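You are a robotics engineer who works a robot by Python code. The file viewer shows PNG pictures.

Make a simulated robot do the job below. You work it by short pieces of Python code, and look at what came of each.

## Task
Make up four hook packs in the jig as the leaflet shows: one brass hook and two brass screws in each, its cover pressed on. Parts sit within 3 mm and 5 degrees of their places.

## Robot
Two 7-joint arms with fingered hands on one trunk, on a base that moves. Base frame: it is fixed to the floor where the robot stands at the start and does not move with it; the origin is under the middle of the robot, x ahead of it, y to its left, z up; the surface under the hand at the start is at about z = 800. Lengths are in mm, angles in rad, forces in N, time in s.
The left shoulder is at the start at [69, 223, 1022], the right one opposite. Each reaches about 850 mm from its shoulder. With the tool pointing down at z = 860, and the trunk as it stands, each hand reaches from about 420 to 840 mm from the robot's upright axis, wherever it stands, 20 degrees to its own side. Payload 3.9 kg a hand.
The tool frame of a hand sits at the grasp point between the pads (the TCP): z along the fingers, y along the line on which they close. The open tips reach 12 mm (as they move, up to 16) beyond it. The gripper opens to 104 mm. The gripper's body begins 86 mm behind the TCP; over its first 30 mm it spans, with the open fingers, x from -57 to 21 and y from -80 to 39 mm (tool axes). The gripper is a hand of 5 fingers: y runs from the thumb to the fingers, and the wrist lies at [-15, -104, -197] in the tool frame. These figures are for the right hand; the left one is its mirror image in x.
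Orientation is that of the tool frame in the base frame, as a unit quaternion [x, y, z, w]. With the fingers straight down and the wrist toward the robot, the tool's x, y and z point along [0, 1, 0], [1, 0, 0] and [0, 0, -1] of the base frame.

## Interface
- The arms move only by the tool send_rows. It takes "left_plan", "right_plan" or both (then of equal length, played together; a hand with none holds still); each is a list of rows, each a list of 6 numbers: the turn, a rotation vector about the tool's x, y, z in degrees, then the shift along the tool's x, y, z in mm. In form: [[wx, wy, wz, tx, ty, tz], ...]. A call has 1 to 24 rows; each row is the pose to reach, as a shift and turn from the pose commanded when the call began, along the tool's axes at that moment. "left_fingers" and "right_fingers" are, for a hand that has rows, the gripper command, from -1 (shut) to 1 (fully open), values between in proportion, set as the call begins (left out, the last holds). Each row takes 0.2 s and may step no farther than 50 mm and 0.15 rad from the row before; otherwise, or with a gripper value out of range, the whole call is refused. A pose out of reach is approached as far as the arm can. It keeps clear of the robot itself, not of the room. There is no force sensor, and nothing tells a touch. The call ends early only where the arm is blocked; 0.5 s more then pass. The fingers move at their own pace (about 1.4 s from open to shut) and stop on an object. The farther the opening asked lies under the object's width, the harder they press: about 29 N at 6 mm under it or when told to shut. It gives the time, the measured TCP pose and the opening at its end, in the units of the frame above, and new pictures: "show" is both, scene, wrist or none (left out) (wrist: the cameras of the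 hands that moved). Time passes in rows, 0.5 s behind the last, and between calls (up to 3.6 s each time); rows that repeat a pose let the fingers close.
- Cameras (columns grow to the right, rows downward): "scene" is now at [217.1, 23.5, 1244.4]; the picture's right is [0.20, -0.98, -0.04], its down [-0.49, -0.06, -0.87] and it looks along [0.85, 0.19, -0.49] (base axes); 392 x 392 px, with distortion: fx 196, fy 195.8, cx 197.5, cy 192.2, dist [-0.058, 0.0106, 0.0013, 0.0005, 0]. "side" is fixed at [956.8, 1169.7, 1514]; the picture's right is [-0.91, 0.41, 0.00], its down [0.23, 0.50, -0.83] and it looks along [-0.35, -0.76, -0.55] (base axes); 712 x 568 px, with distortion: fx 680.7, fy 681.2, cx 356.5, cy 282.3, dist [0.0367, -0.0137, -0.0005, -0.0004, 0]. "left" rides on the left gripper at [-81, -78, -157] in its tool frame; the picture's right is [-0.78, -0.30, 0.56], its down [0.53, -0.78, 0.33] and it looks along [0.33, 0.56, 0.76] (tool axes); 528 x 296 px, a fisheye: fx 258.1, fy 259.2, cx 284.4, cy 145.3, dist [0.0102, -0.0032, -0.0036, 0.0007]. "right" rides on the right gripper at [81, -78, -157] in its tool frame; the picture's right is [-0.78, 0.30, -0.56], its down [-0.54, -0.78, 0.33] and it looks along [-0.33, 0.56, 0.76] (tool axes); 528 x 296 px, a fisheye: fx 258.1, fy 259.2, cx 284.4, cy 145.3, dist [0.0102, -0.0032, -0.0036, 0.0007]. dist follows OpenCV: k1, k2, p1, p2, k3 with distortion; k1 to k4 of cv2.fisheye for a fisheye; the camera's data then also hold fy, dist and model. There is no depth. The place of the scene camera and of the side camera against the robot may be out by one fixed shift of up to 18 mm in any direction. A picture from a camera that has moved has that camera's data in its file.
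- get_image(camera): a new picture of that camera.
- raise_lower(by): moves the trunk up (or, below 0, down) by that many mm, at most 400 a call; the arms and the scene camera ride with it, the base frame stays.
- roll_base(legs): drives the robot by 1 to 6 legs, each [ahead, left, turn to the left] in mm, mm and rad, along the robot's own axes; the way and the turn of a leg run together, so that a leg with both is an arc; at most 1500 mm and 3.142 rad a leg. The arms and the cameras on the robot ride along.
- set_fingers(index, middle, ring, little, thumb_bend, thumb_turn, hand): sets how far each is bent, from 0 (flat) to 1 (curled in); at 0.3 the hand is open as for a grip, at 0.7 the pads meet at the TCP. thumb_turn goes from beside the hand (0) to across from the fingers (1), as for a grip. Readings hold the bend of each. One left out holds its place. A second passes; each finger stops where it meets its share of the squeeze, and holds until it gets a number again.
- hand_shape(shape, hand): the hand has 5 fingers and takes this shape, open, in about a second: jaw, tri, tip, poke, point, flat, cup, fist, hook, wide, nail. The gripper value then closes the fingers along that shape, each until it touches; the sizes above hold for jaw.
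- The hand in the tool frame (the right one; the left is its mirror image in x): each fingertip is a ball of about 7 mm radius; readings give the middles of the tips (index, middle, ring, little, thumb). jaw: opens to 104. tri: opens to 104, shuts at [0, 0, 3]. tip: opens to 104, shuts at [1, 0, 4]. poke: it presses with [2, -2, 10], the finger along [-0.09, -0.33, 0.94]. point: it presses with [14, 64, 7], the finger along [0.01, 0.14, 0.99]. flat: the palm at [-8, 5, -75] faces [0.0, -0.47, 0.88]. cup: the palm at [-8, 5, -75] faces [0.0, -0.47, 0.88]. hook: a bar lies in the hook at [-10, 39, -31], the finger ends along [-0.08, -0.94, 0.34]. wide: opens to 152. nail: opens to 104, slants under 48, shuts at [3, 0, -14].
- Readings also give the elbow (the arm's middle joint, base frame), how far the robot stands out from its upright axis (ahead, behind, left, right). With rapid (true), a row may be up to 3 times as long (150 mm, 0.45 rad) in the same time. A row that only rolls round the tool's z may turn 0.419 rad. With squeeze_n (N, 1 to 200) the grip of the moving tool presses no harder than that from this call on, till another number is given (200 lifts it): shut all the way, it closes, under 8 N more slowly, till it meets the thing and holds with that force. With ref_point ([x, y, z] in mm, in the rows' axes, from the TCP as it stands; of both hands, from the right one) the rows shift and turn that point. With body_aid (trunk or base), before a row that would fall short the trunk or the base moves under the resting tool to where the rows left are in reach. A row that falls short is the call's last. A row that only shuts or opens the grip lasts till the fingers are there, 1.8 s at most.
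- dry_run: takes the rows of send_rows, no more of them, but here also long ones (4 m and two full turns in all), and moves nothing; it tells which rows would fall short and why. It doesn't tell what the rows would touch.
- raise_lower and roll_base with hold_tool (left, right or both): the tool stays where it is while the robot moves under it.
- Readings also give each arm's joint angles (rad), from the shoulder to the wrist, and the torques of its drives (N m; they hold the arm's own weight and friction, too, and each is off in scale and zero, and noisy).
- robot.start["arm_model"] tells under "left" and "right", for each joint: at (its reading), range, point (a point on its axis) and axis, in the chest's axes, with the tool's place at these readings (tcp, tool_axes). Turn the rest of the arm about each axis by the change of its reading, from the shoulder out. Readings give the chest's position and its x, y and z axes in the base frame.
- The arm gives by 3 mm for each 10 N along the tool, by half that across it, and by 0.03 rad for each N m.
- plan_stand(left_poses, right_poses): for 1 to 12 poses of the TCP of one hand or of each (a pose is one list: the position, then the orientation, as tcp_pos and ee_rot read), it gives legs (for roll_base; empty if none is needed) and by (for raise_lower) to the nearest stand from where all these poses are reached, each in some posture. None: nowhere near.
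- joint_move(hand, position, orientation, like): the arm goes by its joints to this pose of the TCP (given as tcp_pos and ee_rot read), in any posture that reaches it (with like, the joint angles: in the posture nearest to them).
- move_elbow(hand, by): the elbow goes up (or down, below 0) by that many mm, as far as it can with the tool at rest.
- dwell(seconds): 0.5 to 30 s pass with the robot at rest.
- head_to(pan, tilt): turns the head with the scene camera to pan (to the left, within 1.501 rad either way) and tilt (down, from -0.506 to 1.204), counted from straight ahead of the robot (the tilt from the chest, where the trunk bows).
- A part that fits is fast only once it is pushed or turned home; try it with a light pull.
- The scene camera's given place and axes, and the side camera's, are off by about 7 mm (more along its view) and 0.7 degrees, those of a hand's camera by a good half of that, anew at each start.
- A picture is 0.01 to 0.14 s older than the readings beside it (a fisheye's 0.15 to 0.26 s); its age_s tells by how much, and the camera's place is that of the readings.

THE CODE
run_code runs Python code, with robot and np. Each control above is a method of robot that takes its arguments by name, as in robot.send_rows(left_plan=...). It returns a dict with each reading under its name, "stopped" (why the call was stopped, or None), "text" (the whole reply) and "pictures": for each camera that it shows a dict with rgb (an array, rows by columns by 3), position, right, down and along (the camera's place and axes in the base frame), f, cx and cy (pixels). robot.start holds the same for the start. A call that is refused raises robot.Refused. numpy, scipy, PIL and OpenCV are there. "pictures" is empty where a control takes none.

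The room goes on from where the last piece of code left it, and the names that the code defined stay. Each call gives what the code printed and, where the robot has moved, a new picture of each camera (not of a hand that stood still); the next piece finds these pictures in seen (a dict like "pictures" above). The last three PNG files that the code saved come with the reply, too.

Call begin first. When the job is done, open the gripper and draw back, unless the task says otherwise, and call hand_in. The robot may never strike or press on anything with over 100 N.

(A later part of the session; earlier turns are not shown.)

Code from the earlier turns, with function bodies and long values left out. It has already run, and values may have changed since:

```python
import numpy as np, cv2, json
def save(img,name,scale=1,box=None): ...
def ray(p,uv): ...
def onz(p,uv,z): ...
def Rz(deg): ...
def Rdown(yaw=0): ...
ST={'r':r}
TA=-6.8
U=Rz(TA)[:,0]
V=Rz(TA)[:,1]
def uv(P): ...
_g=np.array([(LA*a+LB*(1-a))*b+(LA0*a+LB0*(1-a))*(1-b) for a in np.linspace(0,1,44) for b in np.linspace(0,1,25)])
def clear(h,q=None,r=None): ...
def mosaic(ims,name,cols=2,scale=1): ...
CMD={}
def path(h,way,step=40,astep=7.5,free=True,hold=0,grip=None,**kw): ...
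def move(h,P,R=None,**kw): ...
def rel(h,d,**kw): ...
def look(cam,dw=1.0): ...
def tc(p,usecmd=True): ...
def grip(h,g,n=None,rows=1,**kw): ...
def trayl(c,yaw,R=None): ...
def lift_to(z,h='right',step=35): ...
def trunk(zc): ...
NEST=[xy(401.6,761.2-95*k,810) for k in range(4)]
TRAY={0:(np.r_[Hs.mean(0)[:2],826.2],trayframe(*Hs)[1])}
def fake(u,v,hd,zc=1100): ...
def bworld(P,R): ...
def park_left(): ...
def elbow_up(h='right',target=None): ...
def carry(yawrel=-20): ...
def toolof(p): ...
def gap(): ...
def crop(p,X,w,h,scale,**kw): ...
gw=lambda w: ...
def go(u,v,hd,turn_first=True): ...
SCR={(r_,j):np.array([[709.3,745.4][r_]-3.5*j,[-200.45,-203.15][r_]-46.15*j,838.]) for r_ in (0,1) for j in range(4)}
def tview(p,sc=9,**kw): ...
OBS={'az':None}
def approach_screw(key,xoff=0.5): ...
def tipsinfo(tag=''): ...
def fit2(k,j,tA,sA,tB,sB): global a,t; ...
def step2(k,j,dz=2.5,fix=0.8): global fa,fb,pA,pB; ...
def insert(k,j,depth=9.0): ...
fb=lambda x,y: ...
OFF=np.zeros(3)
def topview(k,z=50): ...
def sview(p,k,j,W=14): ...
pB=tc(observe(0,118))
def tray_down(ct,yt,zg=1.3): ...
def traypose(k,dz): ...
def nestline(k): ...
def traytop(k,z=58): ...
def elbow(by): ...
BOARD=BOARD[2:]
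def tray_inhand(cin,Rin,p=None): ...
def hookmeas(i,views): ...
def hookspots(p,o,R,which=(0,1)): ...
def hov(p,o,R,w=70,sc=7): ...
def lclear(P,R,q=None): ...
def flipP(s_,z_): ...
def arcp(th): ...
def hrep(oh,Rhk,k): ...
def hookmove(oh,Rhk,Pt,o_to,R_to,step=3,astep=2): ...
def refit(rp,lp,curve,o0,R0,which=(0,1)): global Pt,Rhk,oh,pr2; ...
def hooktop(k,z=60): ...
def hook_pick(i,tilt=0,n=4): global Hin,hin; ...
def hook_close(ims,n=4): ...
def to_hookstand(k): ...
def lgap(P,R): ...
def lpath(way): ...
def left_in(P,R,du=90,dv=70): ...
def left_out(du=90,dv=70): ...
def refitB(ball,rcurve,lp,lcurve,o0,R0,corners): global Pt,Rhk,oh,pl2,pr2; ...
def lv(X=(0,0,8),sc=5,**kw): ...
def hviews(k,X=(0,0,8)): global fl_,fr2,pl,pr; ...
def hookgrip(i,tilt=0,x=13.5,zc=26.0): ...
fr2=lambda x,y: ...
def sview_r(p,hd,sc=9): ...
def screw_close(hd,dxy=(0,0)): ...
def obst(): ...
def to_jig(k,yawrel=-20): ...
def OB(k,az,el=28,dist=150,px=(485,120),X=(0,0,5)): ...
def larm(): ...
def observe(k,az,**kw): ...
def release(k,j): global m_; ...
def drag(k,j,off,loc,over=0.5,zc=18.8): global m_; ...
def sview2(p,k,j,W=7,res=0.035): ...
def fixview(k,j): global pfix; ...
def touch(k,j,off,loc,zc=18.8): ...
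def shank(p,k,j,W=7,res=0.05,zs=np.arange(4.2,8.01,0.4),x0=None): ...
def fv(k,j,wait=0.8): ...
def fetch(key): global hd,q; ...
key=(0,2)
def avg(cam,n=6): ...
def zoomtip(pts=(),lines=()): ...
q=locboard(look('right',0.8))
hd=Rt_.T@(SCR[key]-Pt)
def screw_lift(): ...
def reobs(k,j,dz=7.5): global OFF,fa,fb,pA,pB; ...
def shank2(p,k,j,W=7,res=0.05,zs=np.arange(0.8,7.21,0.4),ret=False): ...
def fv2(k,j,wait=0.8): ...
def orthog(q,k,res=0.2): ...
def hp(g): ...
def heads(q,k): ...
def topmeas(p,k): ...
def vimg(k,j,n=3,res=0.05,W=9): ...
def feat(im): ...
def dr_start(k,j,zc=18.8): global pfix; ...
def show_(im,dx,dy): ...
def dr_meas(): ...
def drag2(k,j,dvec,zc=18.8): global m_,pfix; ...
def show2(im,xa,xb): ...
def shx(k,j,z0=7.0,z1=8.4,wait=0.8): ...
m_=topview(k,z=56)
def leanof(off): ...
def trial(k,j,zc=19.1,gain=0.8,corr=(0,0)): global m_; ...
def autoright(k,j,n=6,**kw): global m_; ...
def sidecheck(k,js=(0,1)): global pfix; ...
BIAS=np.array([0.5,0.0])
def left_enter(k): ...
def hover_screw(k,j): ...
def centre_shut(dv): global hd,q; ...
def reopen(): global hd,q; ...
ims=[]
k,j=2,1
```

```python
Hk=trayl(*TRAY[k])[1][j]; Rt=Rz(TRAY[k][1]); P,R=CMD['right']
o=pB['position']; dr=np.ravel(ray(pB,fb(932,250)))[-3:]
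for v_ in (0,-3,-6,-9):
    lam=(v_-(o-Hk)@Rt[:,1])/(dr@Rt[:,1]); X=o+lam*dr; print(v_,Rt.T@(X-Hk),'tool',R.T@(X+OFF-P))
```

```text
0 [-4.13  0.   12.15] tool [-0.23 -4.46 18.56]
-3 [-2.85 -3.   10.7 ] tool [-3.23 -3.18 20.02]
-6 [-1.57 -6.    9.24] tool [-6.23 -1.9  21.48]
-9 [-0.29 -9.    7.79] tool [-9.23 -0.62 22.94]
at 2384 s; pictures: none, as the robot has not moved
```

```python
v_=-5.0; lam=(v_-(o-Hk)@Rt[:,1])/(dr@Rt[:,1]); t=o+lam*dr; hh=P-OFF+R@np.array([0.5,-4.4,-3.]); a=(hh-t)/np.linalg.norm(hh-t); print(Rt.T@a)
step2(k,j,dz=4.5,fix=0.7)
```

```text
[-0.08  0.23  0.97]
loc 2 [-0.14 -0.24  0.11] [-0.3 -0.4  0.   0. ]
left elbow up 1156.9
left elbow up 1175.2
obs 118 gap 31 arm 21 tclear 130
loc 2 [0.66 0.4  0.02] [-0.6  0.2  0.  -0. ]
at 2393 s; pictures: scene, right, left, side, a.png
```

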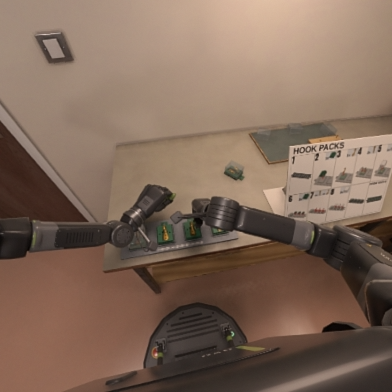

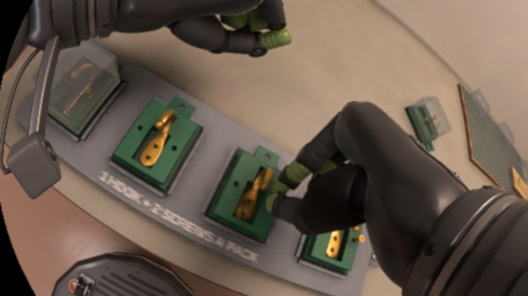

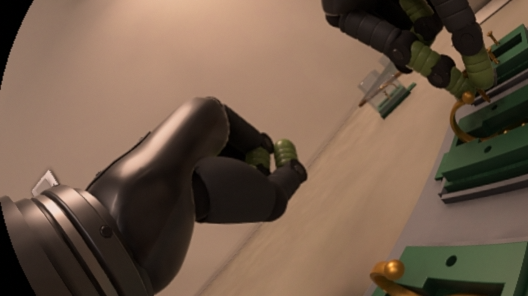

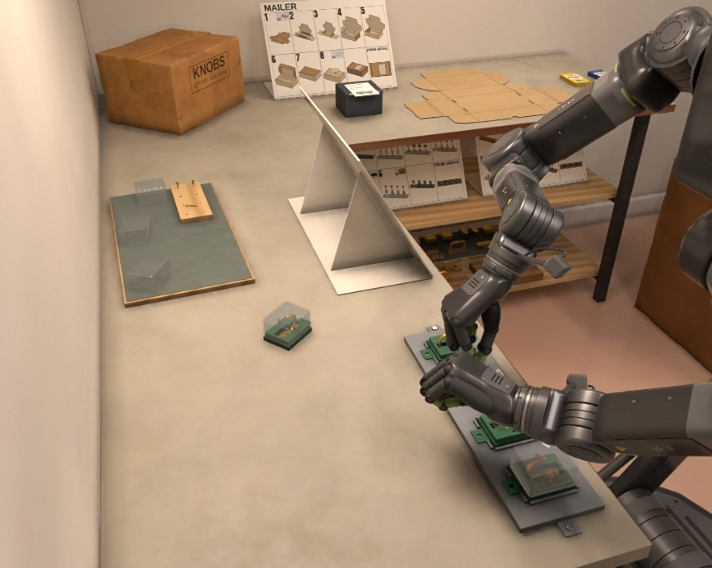

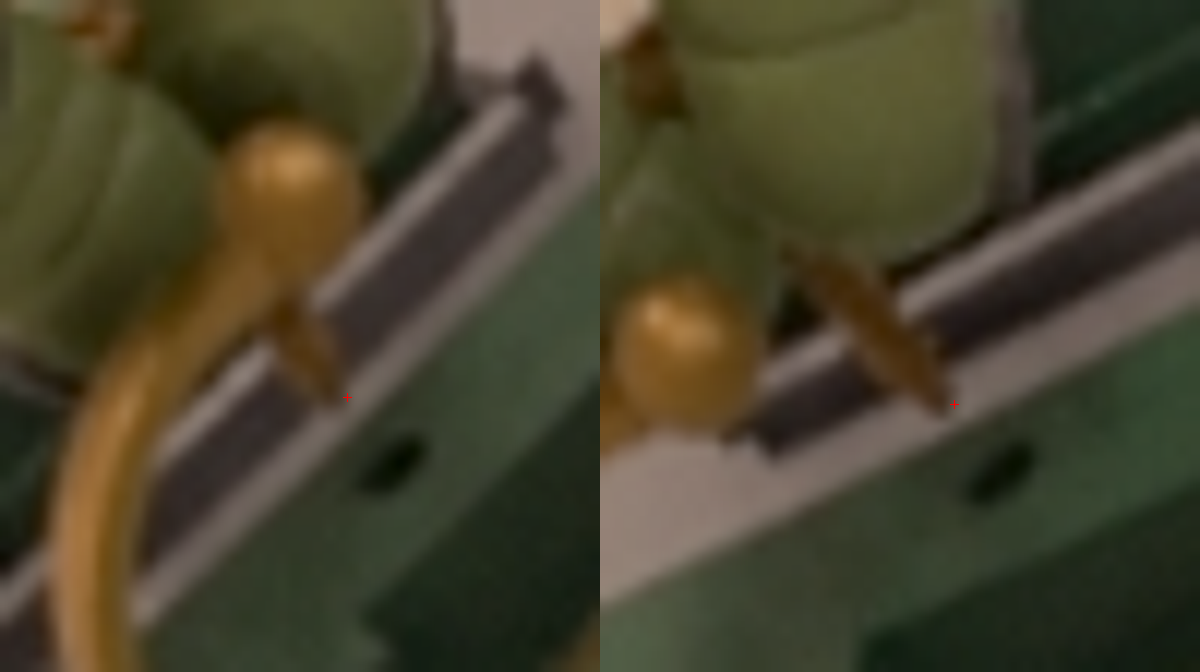

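```python
fit2(k,j,(338,406),[(292,328),(312,362),(100,22)],(947,416),[(835,275),(875,325),(915,374),(652,62)])
```

```text
axisfit res [ 0.5 -0.6  0.4  0.  -0.1  1.   0.5  1.   0.4  0.1 -0.5] sd [0.06 0.18 0.26] [0.27 0.69]
tip-hole (u,v,z) [0.62 0.02 4.33] tilt deg (u,v) [-0.25  9.94]
tip in tool [-5.24 -1.69 21.13] head [ 3.   -3.21 -2.42]
at 2393 s; pictures: none, as the robot has not moved
```

```python
step2(k,j,dz=2.5,fix=0.7)
```

```text
loc 2 [ 0.73  0.23 -0.11] [-0.4 -0.2  0.   0. ]
left elbow up 1180.5
obs 74 gap 31 arm 24 tclear 150
loc 2 [-0.68 -0.4   0.32] [-0.4 -1.2  0.   0.1]
at 2401 s; pictures: scene, right, left, side, a.png
```

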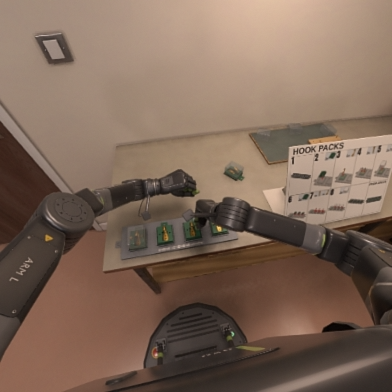

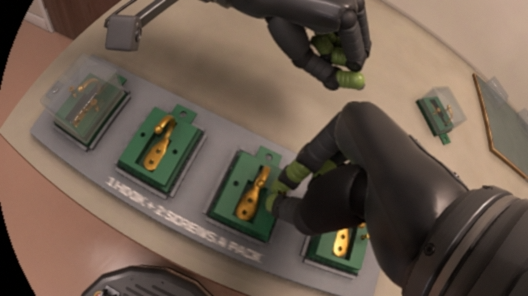

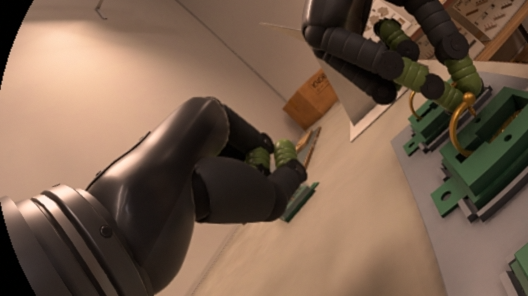

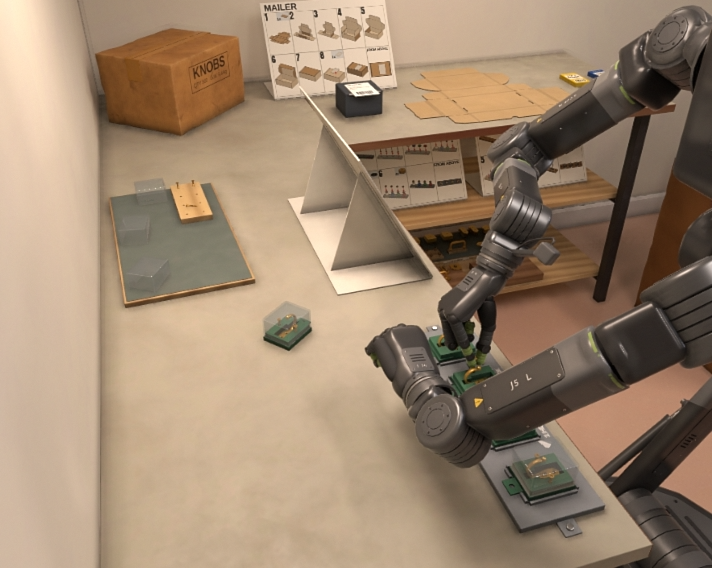

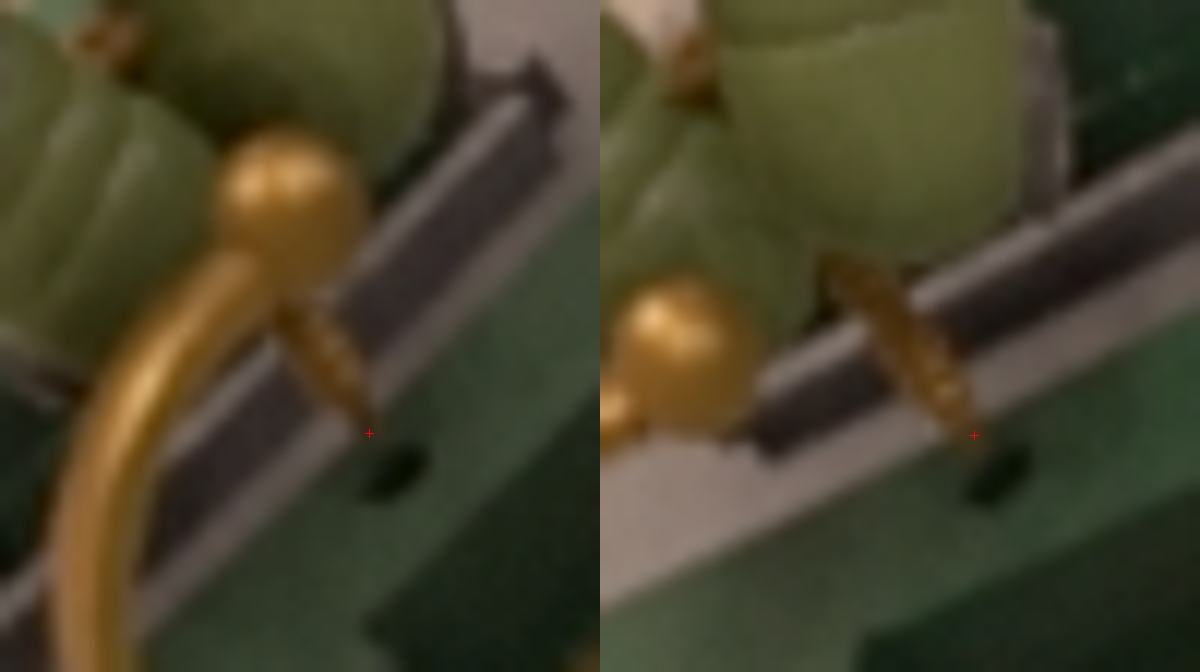

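```python
fit2(k,j,(373,432),[(305,332),(338,380),(105,38)],(977,453),[(870,290),(908,345),(945,402),(695,62)])
im=insert(k,j,8.5); save(im,'a.png'); tipsinfo('')
```

```text
axisfit res [ 0.1 -1.2 -0.1  0.   0.   2.   1.2  2.   1.3 -0.2 -1.1] sd [0.06 0.17 0.25] [0.27 0.75]
tip-hole (u,v,z) [-0.07  0.51  2.29] tilt deg (u,v) [0.02 1.92]
tip in tool [-4.81 -1.75 21.48] head [ 2.97 -3.23 -2.23]
 2403.8 w 0.0 idx [2.4 1.9 3.7] th [ -0.4 -11.3   3.4] d 13.5
at 2404 s; pictures: scene, right, side, a.png
```

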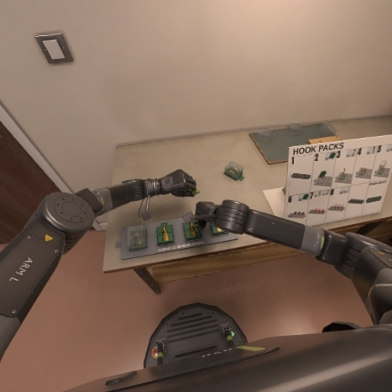

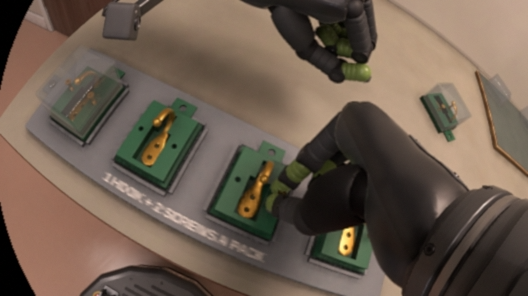

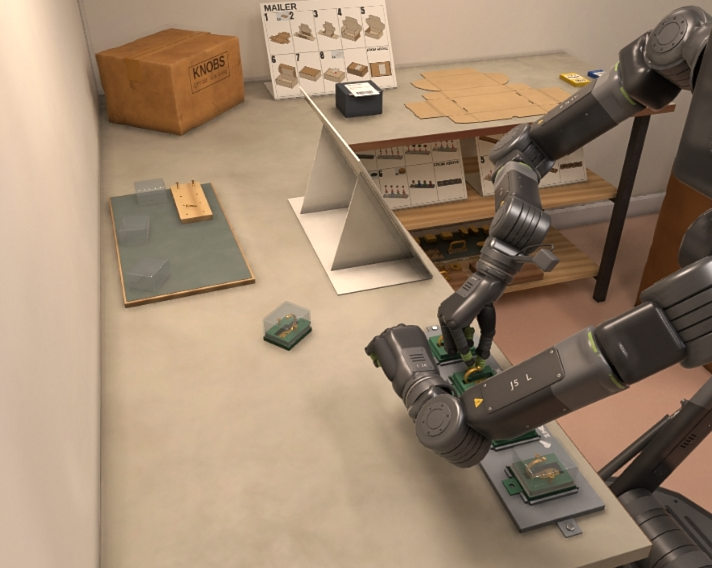

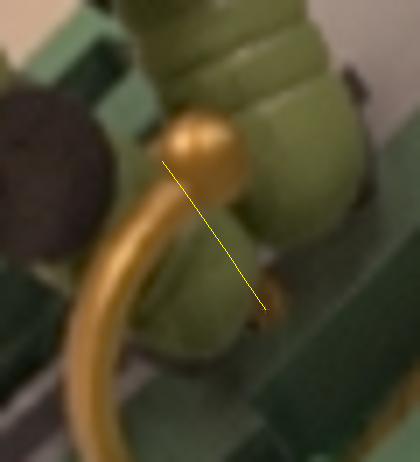

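```python
def release(k,j,w=20):
    grip('right',gw(w)); rel('right',[0,0,48],step=8)
    p=tc(look('left',0.7)); A=sview(p,k,j)
    global m_
    m_=topview(k,z=56); mosaic([m_[0],A],'a.png',2); print(clear('right'),gap(),'lean',[round(leanof(o_[:2]-BIAS),1) for o_ in m_[1]])
rel('right',[0,0,-1.0],step=.5); release(k,j,22)
```

```text
cc 0.89 [-0.6  0. ] heads du,dv,dia,bright [[0.0, 0.0, 0.0, 36.17], [-1.19, -1.87, 8.51, 181.09]]
[242. 197. 217.] 19.44020992107238 lean [np.float64(0.0), np.float64(8.7)]
at 2414 s; pictures: scene, right, side, a.png
```

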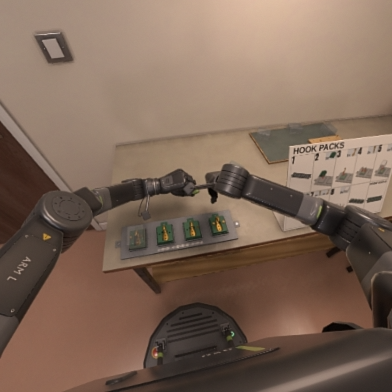

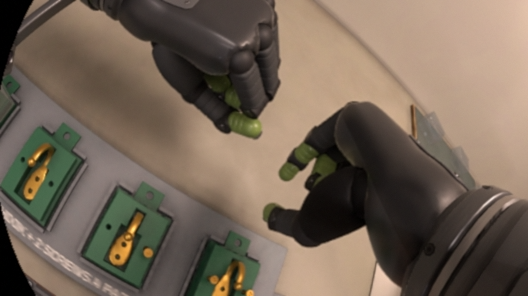

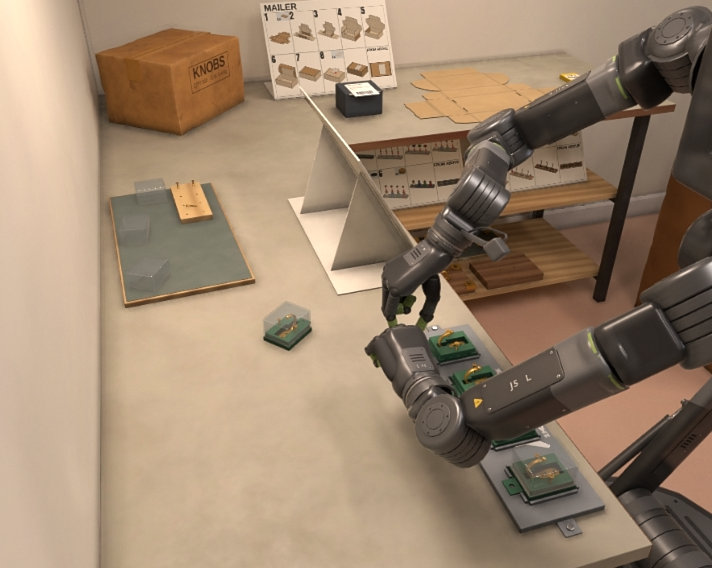

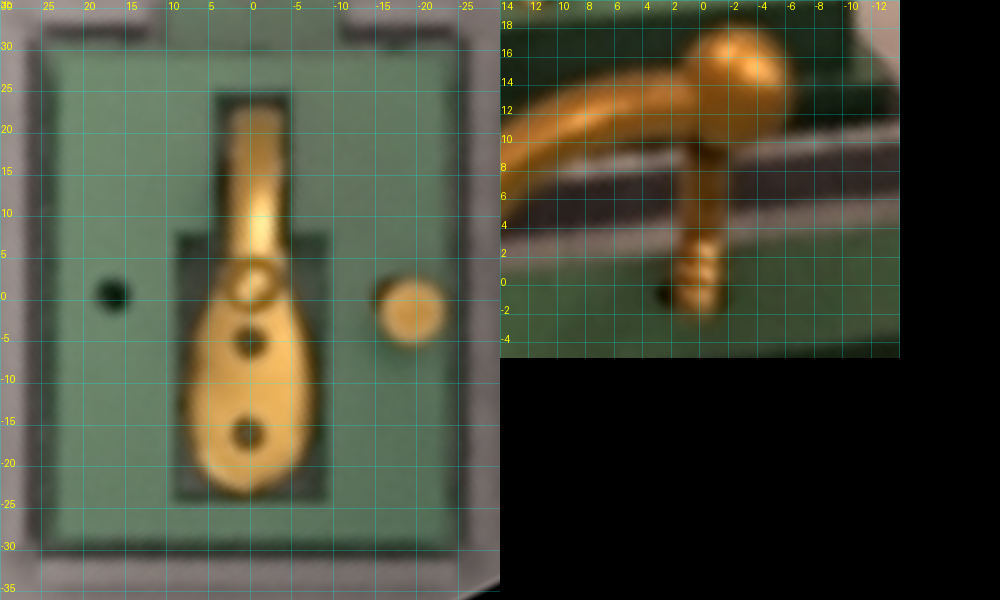

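```python
observe(k,118); autoright(k,j,n=6,corr=(0.5,-0.4))
```

```text
left elbow up 1158.7
left elbow up 1177.9
obs 118 gap 26 arm 22 tclear 132
cc 0.87 [-0.6  1.2] heads du,dv,dia,bright [[0.0, 0.0, 0.0, 33.63], [-1.18, -1.14, 8.39, 188.45]]
   off [-1.69 -1.87] drag [2.99 2.27] -> [-1.68 -1.14] lean 6.4
cc 0.86 [-0.4  0.6] heads du,dv,dia,bright [[0.0, 0.0, 0.0, 30.47], [1.11, -0.71, 8.68, 211.94]]
   off [-1.68 -1.14] drag [2.98 1.54] -> [ 0.61 -0.71] lean 0.8
cc 0.87 [-0.4  0.6] heads du,dv,dia,bright [[0.0, 0.0, 0.0, 28.87], [1.06, -0.61, 8.65, 221.41]]
upright
at 2446 s; pictures: scene, right, left, side, a.png
```

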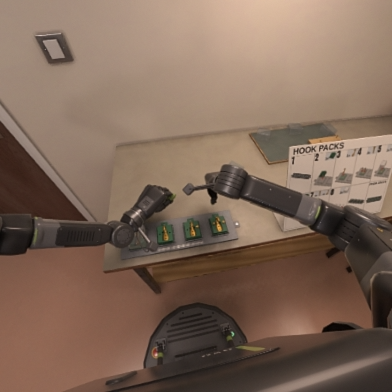

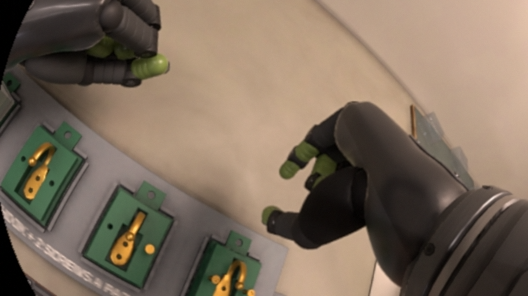

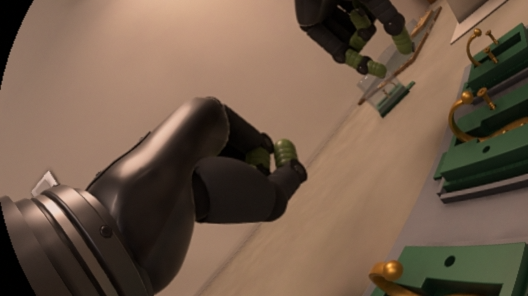

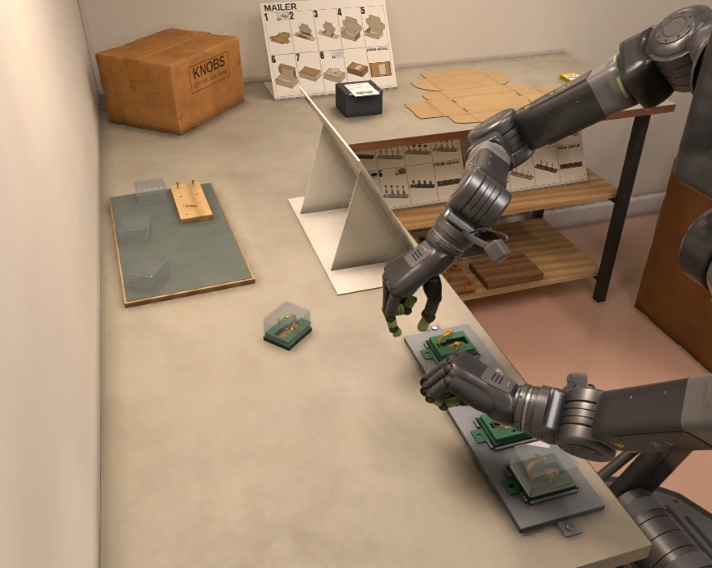

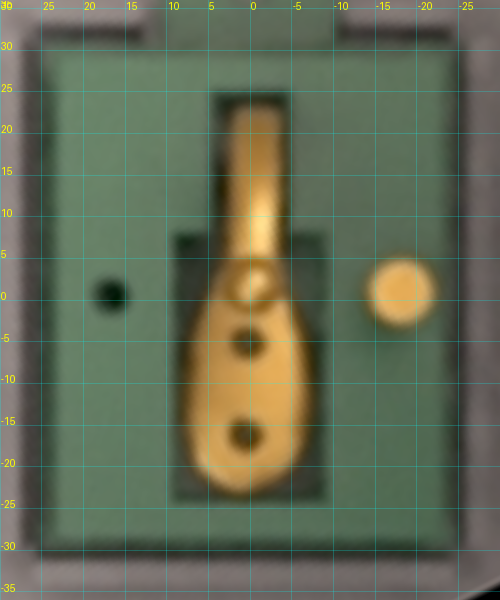

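```python
key=(0,3); fetch(key)
```

```text
path gap 105 lclear 25 table 62
gap 140 tclear 261 lclear 156
loc 6 [-0.56 -0.69  0.27] sd [0.14 0.06 0.27] [ 0.3 -0.3 -0.1 -0.1 -0.4  0.   0.1  0.1 -0.3 -0.1  0.6  0.5]
loc 6 [-1.08 -0.6   0.21] sd [0.15 0.05 0.24] [ 0.2 -1.3  0.5 -0.3 -0.1  0.1 -0.1  0.  -0.2  1.2 -0.3  0.3]
err [ 0.24  0.46 -0.37]
loc 6 [-0.79 -0.57  0.1 ] sd [0.15 0.06 0.27] [ 0.2 -1.3  0.9 -0.9  0.4  0.4 -0.3 -0.  -1.4  0.9 -0.1  0.8]
err [0.07 0.03 0.53]
loc 6 [-0.84 -0.89  0.23] sd [0.14 0.06 0.25] [ 0.1 -1.   0.4 -0.5  0.5  0.5 -0.2 -0.2 -0.9  0.6 -0.   0.7]
err [ 0.02 -0.11  0.42]
loc 6 [-1.42 -0.3   0.24] sd [0.14 0.06 0.24] [-0.  -1.   0.5 -0.5  0.4  0.2 -0.  -0.  -0.8  0.4 -0.1  1.3]
err [ 0.11  0.09 -0.16]
[ 0.4   0.2  -0.66] [269. 170. 185.]
at 2476 s; pictures: scene, right, left, side, a.png
```

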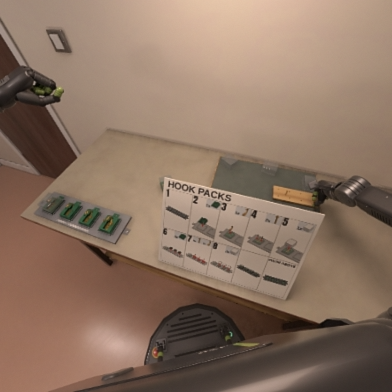

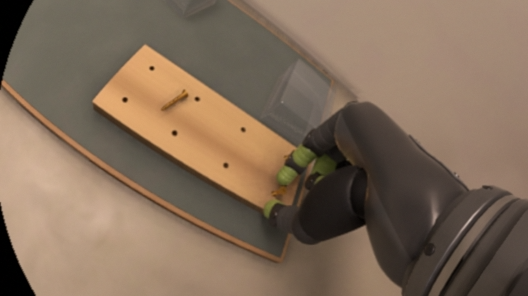

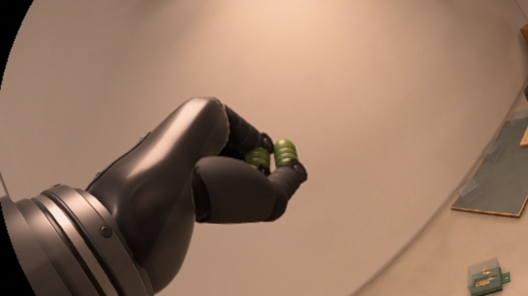

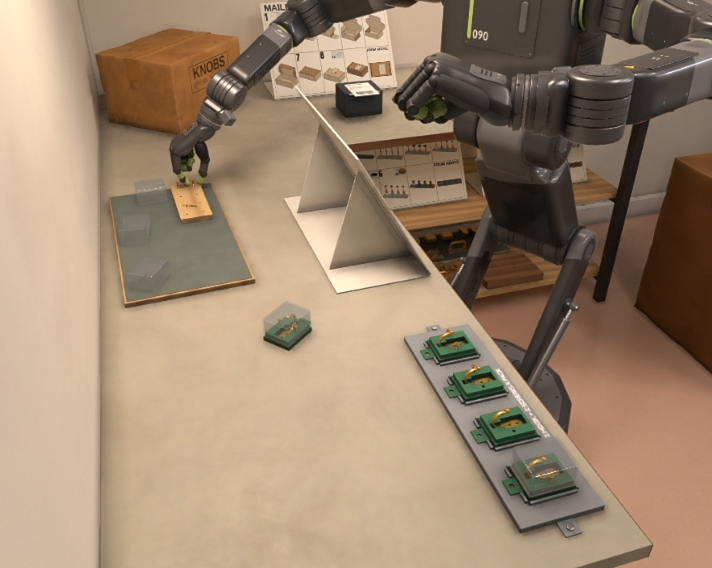

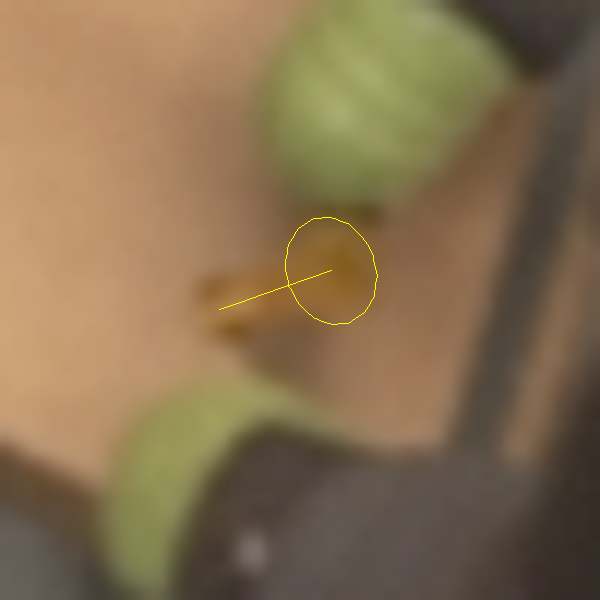

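```python
r_=ST['r']; print(r_['right_joint angles'],r_['right_elbow'],r_['left_elbow'],r_['robot x, y, heading'],r_['stands out'])
ps=look('side',0)
for nm,px in (('old',[(289,199),(339,293),(430,278)]),('new',[(284,199),(337,292),(430,275)])):
    print(nm,[np.round(uv(np.ravel(onz(ps,q_,800))[:2])) for q_ in px])
```

```text
[0.23, 1.258, -0.642, 1.447, 0.744, -0.658, 0.915] [339.3, -450.9, 1165.3] [140.3, 528.6, 1276.7] [84.8, 14.0, 0.4] [687.0, 307.0, 510.0, 633.0]
old [array([ 525., -139.]), array([525., 269.]), array([344., 273.])]
new [array([ 537., -142.]), array([527., 265.]), array([339., 264.])]
at 2476 s; pictures: none, as the robot has not moved
```

```python
print(_g.min(0),_g.max(0),len(_g))
def upd(r):
    if 'left_tcp_pos' in r:
        ST['r']=r
        try:
            cr=clear('right'); cl=clear('left')
            if min(cr.min(),cl.min())<75: print('!! leaflet clearance',cr,cl,'t',r['t'])
        except Exception as e: pass
    if r.get('stopped'): print('STOPPED:',r['stopped'])
    return r
def to_pick(v=100,hd=30,u=85):
    if CMD['right'][0][2]<930: lift_to(930,step=20)
    Pl,Rl=CMD['left']
    if Pl[2]<1000: path('left',[(Pl+V*50+U*25+[0,0,25],None),(Pl+V*80+U*50+[0,0,140],None)])
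    park_left()
    zc=ST['r']['chest position'][2]
    P,R=bworld([560,-180,zc-115],Rdown(-20)); move('right',P,R)
    if zc<1262: trunk(1270)
    assert CMD['right'][0][2]>1130
    print('elbow before',ST['r']['right_elbow'][2]); elbow_up(); print('after',ST['r']['right_elbow'][2])
    x,y,h=ST['r']['robot x, y, heading']; u0,v0=uv([x,y]); zc=ST['r']['chest position'][2]; qq=ST['r']['right_joint angles']
    cs=np.array([clear('right',qq,fake(u0+(u-u0)*f_,v0+(v-v0)*f_,hd,zc)) for f_ in np.linspace(0,1,12)]); print('drive clearance',cs.min(0)); assert cs.min()>85
    if u0>0 and v0>700: go(10,v0,np.degrees(h)-TA); go(30,600,hd,turn_first=False)
    go(u,v,hd,turn_first=True)
def fetch(key):
    global q,hd
    if OBS['az'] is not None: left_out()
    to_pick(30); grip('right',gw(15),n=3); Pn=np.array([730,SCR[key][1]+20,1060.])
    move('right',(Pn+CMD['right'][0])/2,Rdown(-5)); elbow_up(); print(clear('right')); move('right',Pn,Rdown(-5)); elbow_up(); print(clear('right'))
    q=approach_screw(key); Pt,Rt_=toolof(q); hd=Rt_.T@(SCR[key]-Pt); print(hd,clear('right')); save(sview_r(avg('right',3),hd,12),'a.png')
centre_shut([-0.7,0.5,-0.5])
```

```text
[ 310. -218.  800.] [ 518.  220. 1051.] 1100
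loc 6 [-0.75 -1.17 -0.17] sd [0.13 0.05 0.24] [-0.1 -0.7  0.4 -0.5  0.5  0.8  0.  -0.  -0.5  0.3 -0.3  0.4]
[ 1.17  0.84 -0.64] [ 0.07  1.14 -0.48]
loc 6 [-0.73 -0.78  0.26] sd [0.14 0.06 0.24] [-0.4 -1.1  0.5 -0.4  0.4  0.4  0.2  0.4 -0.4 -0.  -0.3  0.7]
[ 1.45 -0.87 -0.06] [ 0.35 -0.57  0.11]
loc 6 [-1.05 -0.84  0.19] sd [0.14 0.06 0.24] [ 0.2 -1.2  0.3 -0.4  0.5  0.4 -0.1 -0.1 -0.8  0.5 -0.1  0.7]
[ 0.99 -0.67 -0.54] [-0.11 -0.37 -0.37]
shut 2482.8 w 0.5 idx [0.8 6.5 3.9] th [ 0.5 -7.4  2.8] d 13.9
at 2483 s; pictures: scene, right, side, a.png
```

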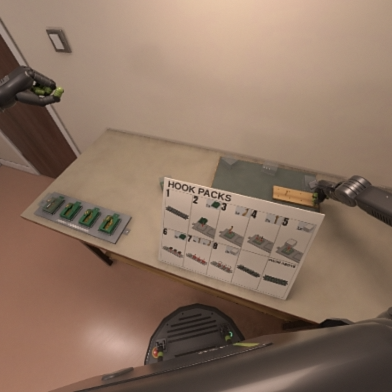

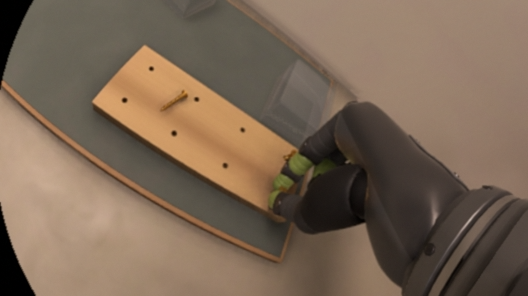

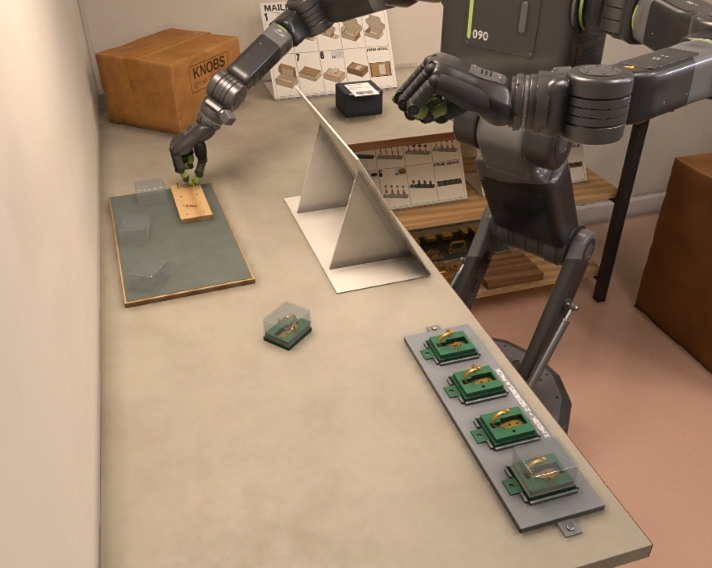

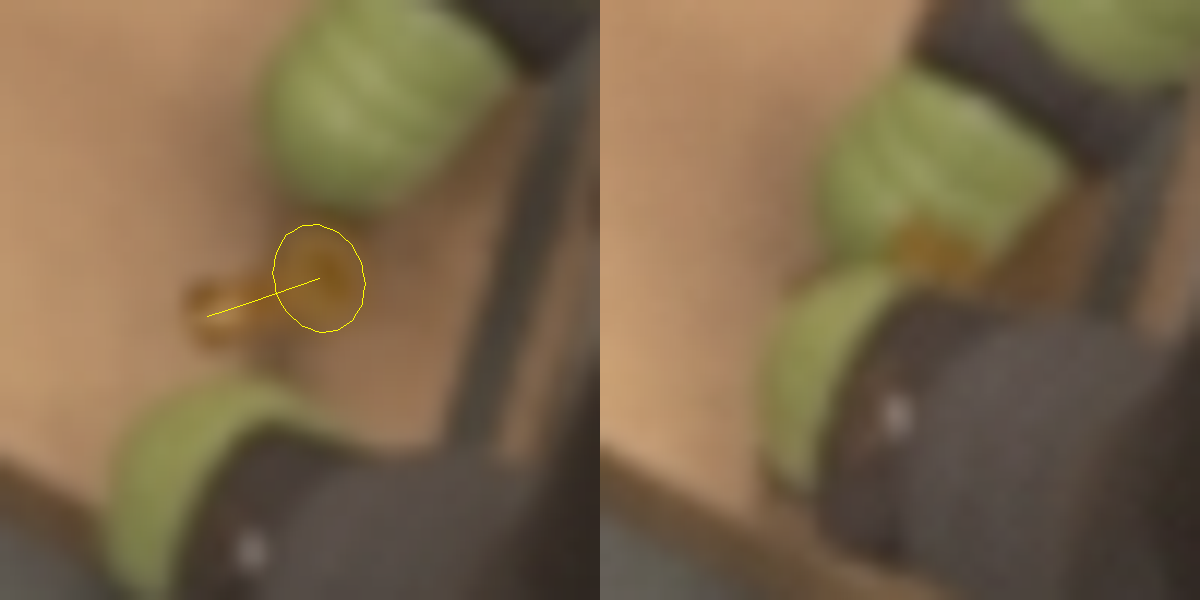

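```python
def screw_lift():
    ims=[]
    for dz,st_ in ((3,1),(3,1),(8,1),(14,3)):
        rel('right',[0,0,dz],step=st_); ims.append(tview(look('right',0.5),8)); tipsinfo('+%d'%dz)
    mosaic(ims,'a.png',4)
screw_lift(); BOARD.append(SCR[key]-[0,0,14])
```

```text
+3 2484.1 w 0.5 idx [0.8 6.5 3.9] th [-0.4 -8.8  2.4] d 15.4
+3 2485.5 w 0.5 idx [0.8 6.5 3.9] th [-0.4 -8.8  2.4] d 15.4
+8 2488.0 w 0.0 idx [1.5 7.5 4. ] th [-0.4 -8.8  2.4] d 16.5
+14 2490.0 w 0.0 idx [1.5 7.5 4. ] th [-0.4 -8.8  2.4] d 16.5
at 2490 s; pictures: scene, right, side, a.png
```

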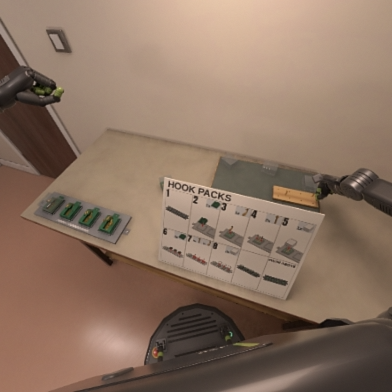

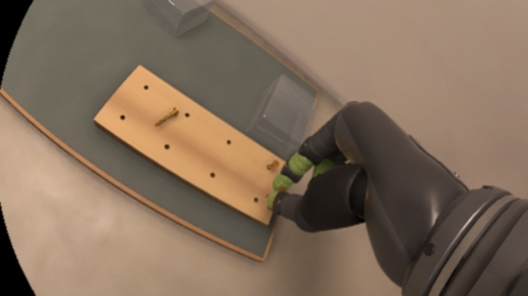

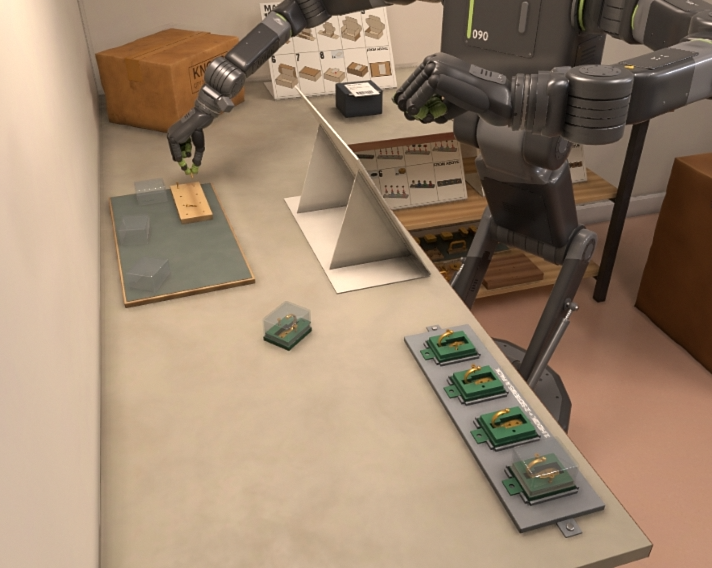

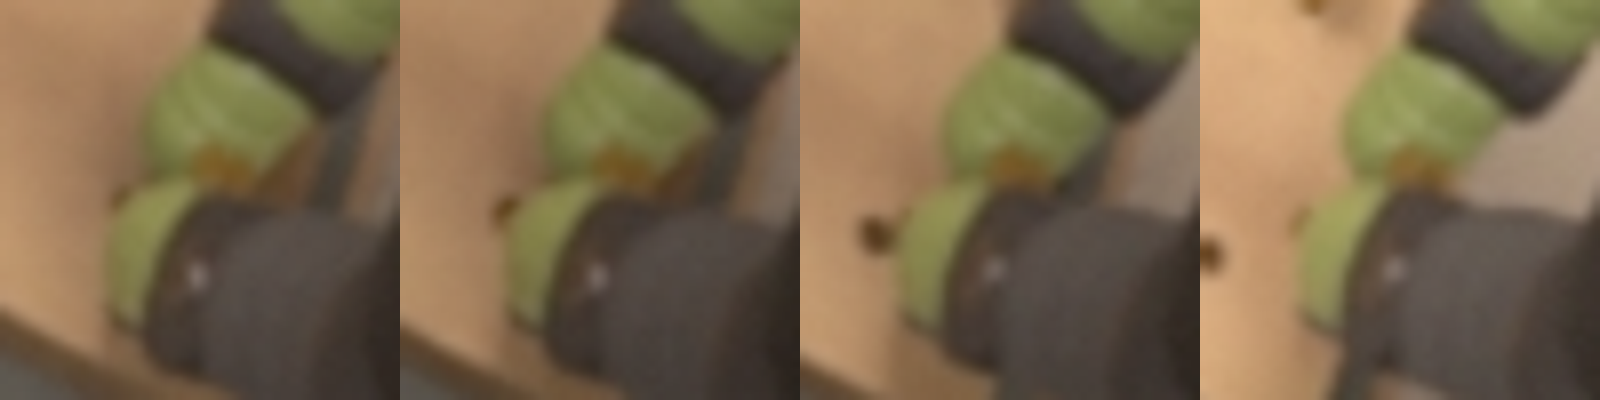

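```python
def to_jig(k,yawrel=-20):
    carry(yawrel); print('carry clear',clear('right'),ST['r']['right_elbow'][2]); elbow_up(); nv=uv(NEST[k])[1]
    x,y,h=ST['r']['robot x, y, heading']; u0,v0=uv([x,y]); zc=ST['r']['chest position'][2]; qq=ST['r']['right_joint angles']
    cs=np.array([clear('right',qq,fake(u0+(20-u0)*f_,v0+(min(nv,600)-v0)*f_,30,zc)) for f_ in np.linspace(0,1,12)]); print('drive clearance',cs.min(0)); assert cs.min()>85
    go(20,min(nv,600),30); go(0,nv+60,0,turn_first=True)
    move('right',*bworld([460,-100,1100],Rdown(-5)),step=30); trunk(1240)
k,j=2,0; hover_screw(k,j)
```

```text
carry clear [130. 130. 219.] 1176.7
drive clearance [173. 173. 196.]
path gap 167 lclear 244 table 265
gap 166 tclear 348 lclear 243
left joints [1.122, 1.026, -1.274, 1.71, -0.38, 0.119, 1.503]
flipped to [1.655, 1.012, -1.993, 1.71, 1.274, 0.29, 0.073]
left elbow up 1178.3
obs 118 gap 33 arm 22 tclear 131
[1.262, 0.501, -2.168, 1.559, 1.965, 0.785, -0.745]
loc left 1 [-0.03  0.16 -0.24] [0. 0.]
loc 1 [-0.03  0.16 -0.24] [0. 0.]
left elbow up 1177.0
obs 74 gap 29 arm 23 tclear 150
loc 1 [-1.34 -0.08  0.89] [ 0. -0.]
[1.26, 0.026, -2.403, 0.627, 0.885, 1.094, 0.618]
 2526.4 w 0.0 idx [1.9 5.8 4.2] th [-0.2 -7.9  2.8] d 13.9
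at 2526 s; pictures: scene, right, left, side, a.png
```

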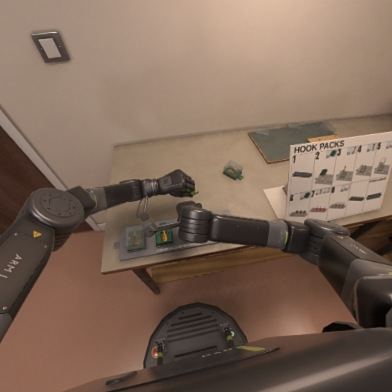

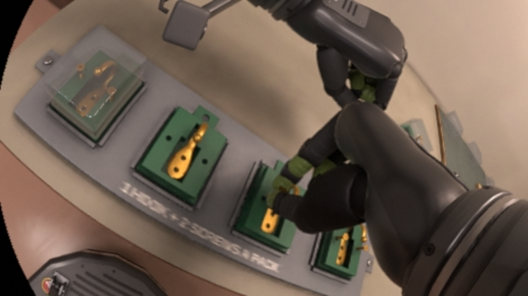

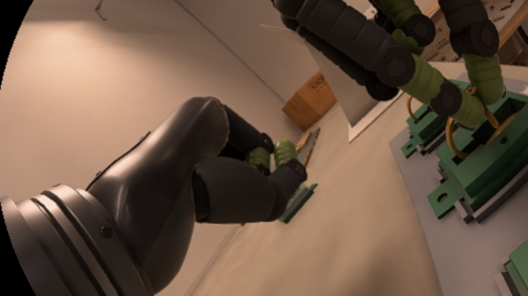

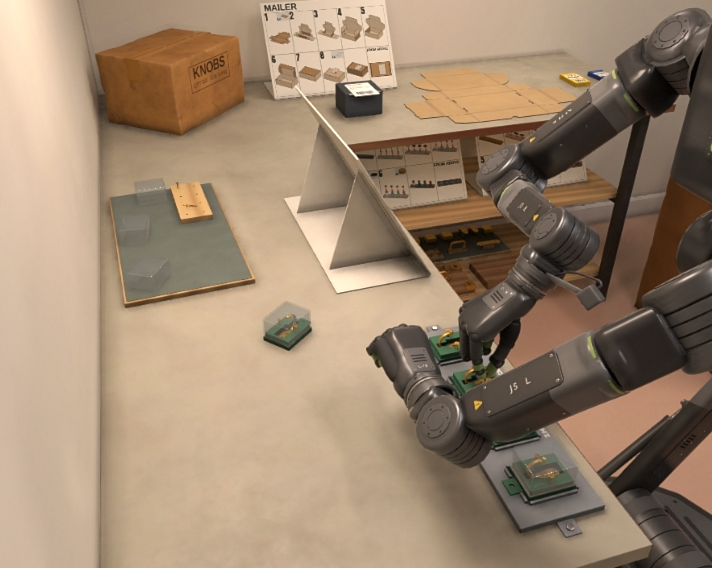

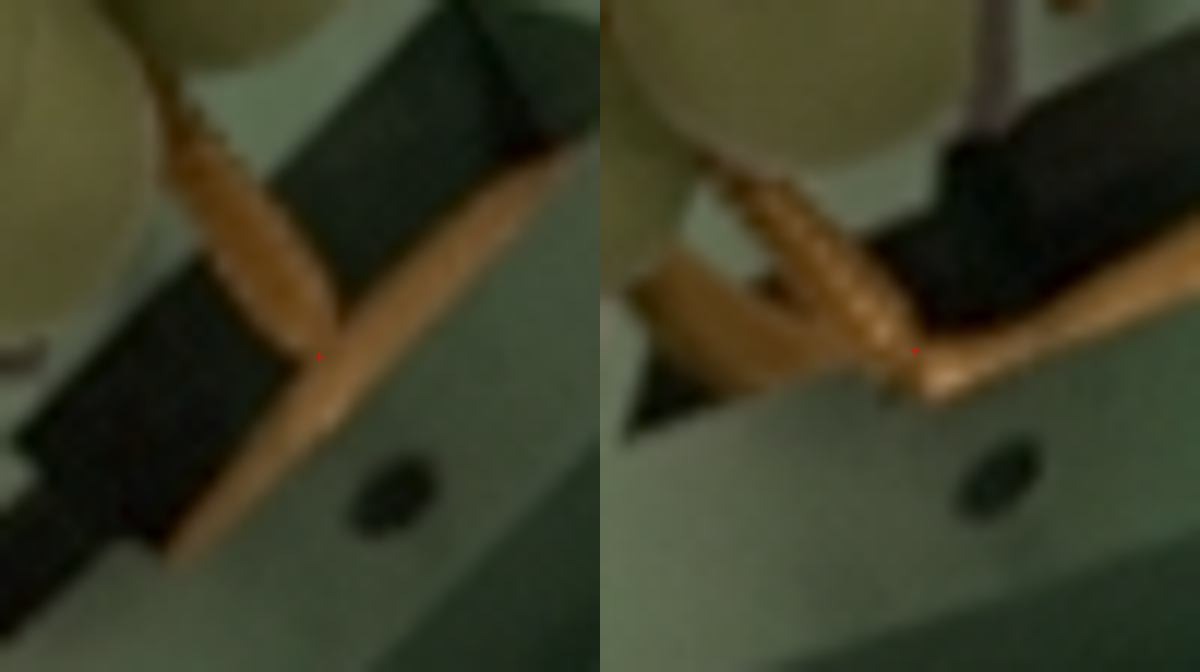

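```python
fit2(k,j,(335,378),[(196,162),(246,240),(290,308)],(932,398),[(770,210),(820,268),(872,329)]); step2(k,j,dz=3.0,fix=0.7)
```

```text
axisfit res [ 0.2 -2.   0.1 -0.1 -0.1  0.1  2.   0.1  0.  -0.2] sd [0.07 0.14 0.22] [0.51 1.06]
tip-hole (u,v,z) [0.13 0.91 6.28] tilt deg (u,v) [2.52 3.75]
tip in tool [ 0.66 -0.58 23.53] head [ 2.24  0.58 -1.39]
loc 1 [-1.29 -0.1   0.89] [ 0. -0.]
left elbow up 1165.6
left elbow up 1177.9
obs 118 gap 34 arm 21 tclear 131
loc 1 [-0.48 -0.06 -0.24] [ 0. -0.]
at 2535 s; pictures: scene, left, side, a.png
```

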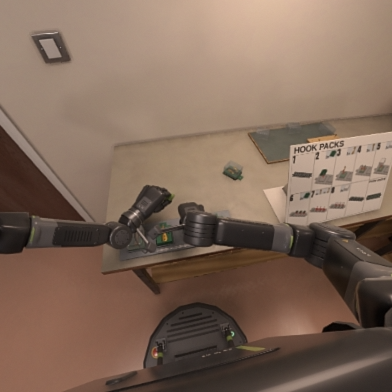

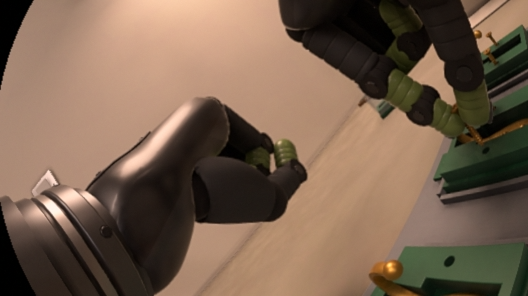

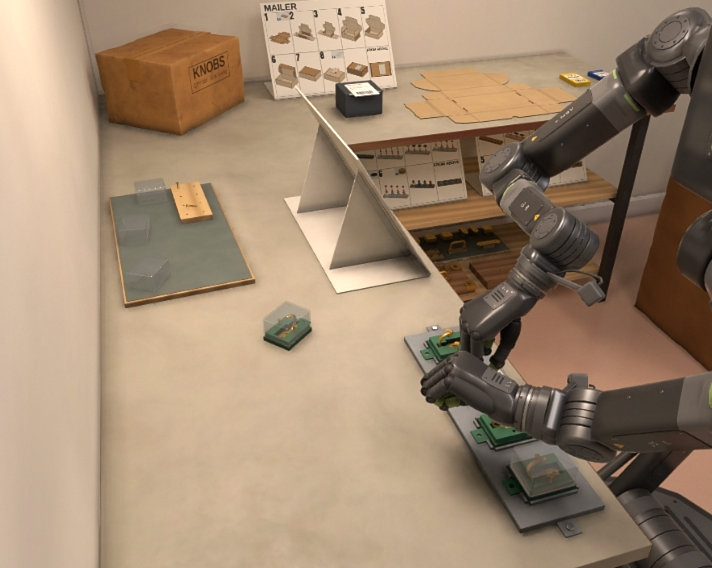

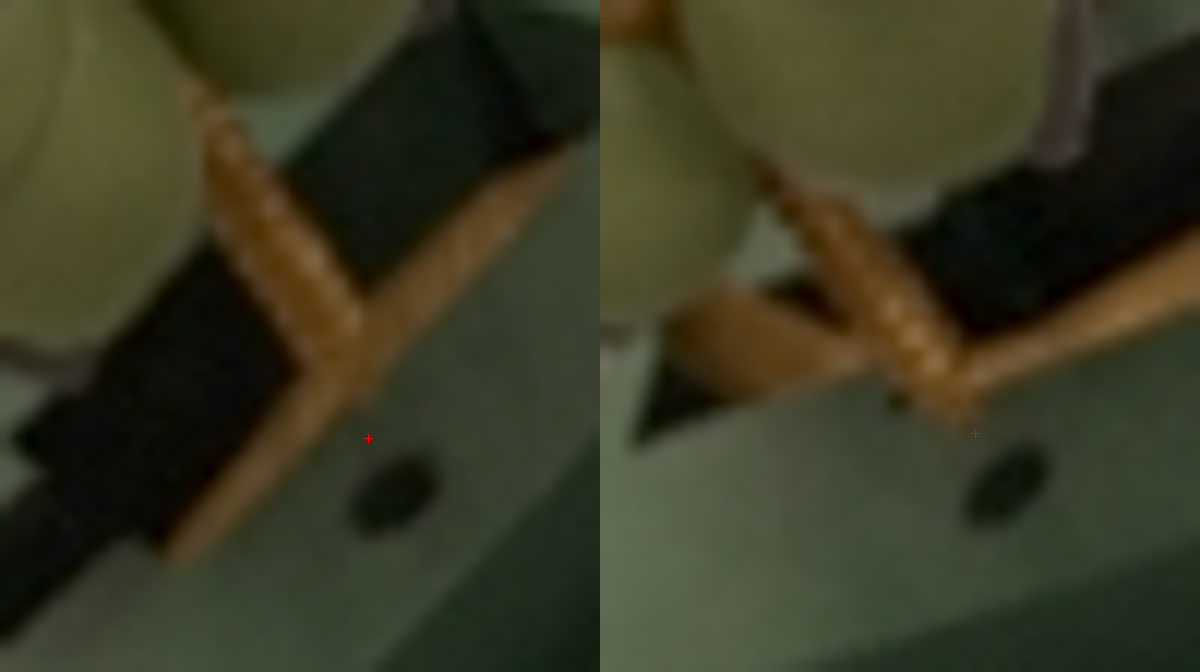

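```python
fit2(k,j,(363,402),[(238,200),(280,265),(322,330)],(968,428),[(826,238),(872,298),(920,362)])
im=insert(k,j,10.0); save(im,'a.png'); tipsinfo('')
```

```text
axisfit res [ 0.7 -1.6 -0.3  0.2  0.7  0.3  1.7 -0.2  0.2  0.2] sd [0.07 0.14 0.22] [0.55 1.18]
tip-hole (u,v,z) [-0.41  0.89  4.54] tilt deg (u,v) [1.03 0.6 ]
tip in tool [ 1.63 -0.94 22.01] head [ 2.98  0.34 -2.92]
 2538.7 w 0.0 idx [1.4 6.4 4.9] th [ 1.  -7.5  2. ] d 14.2
at 2539 s; pictures: scene, right, side, a.png
```

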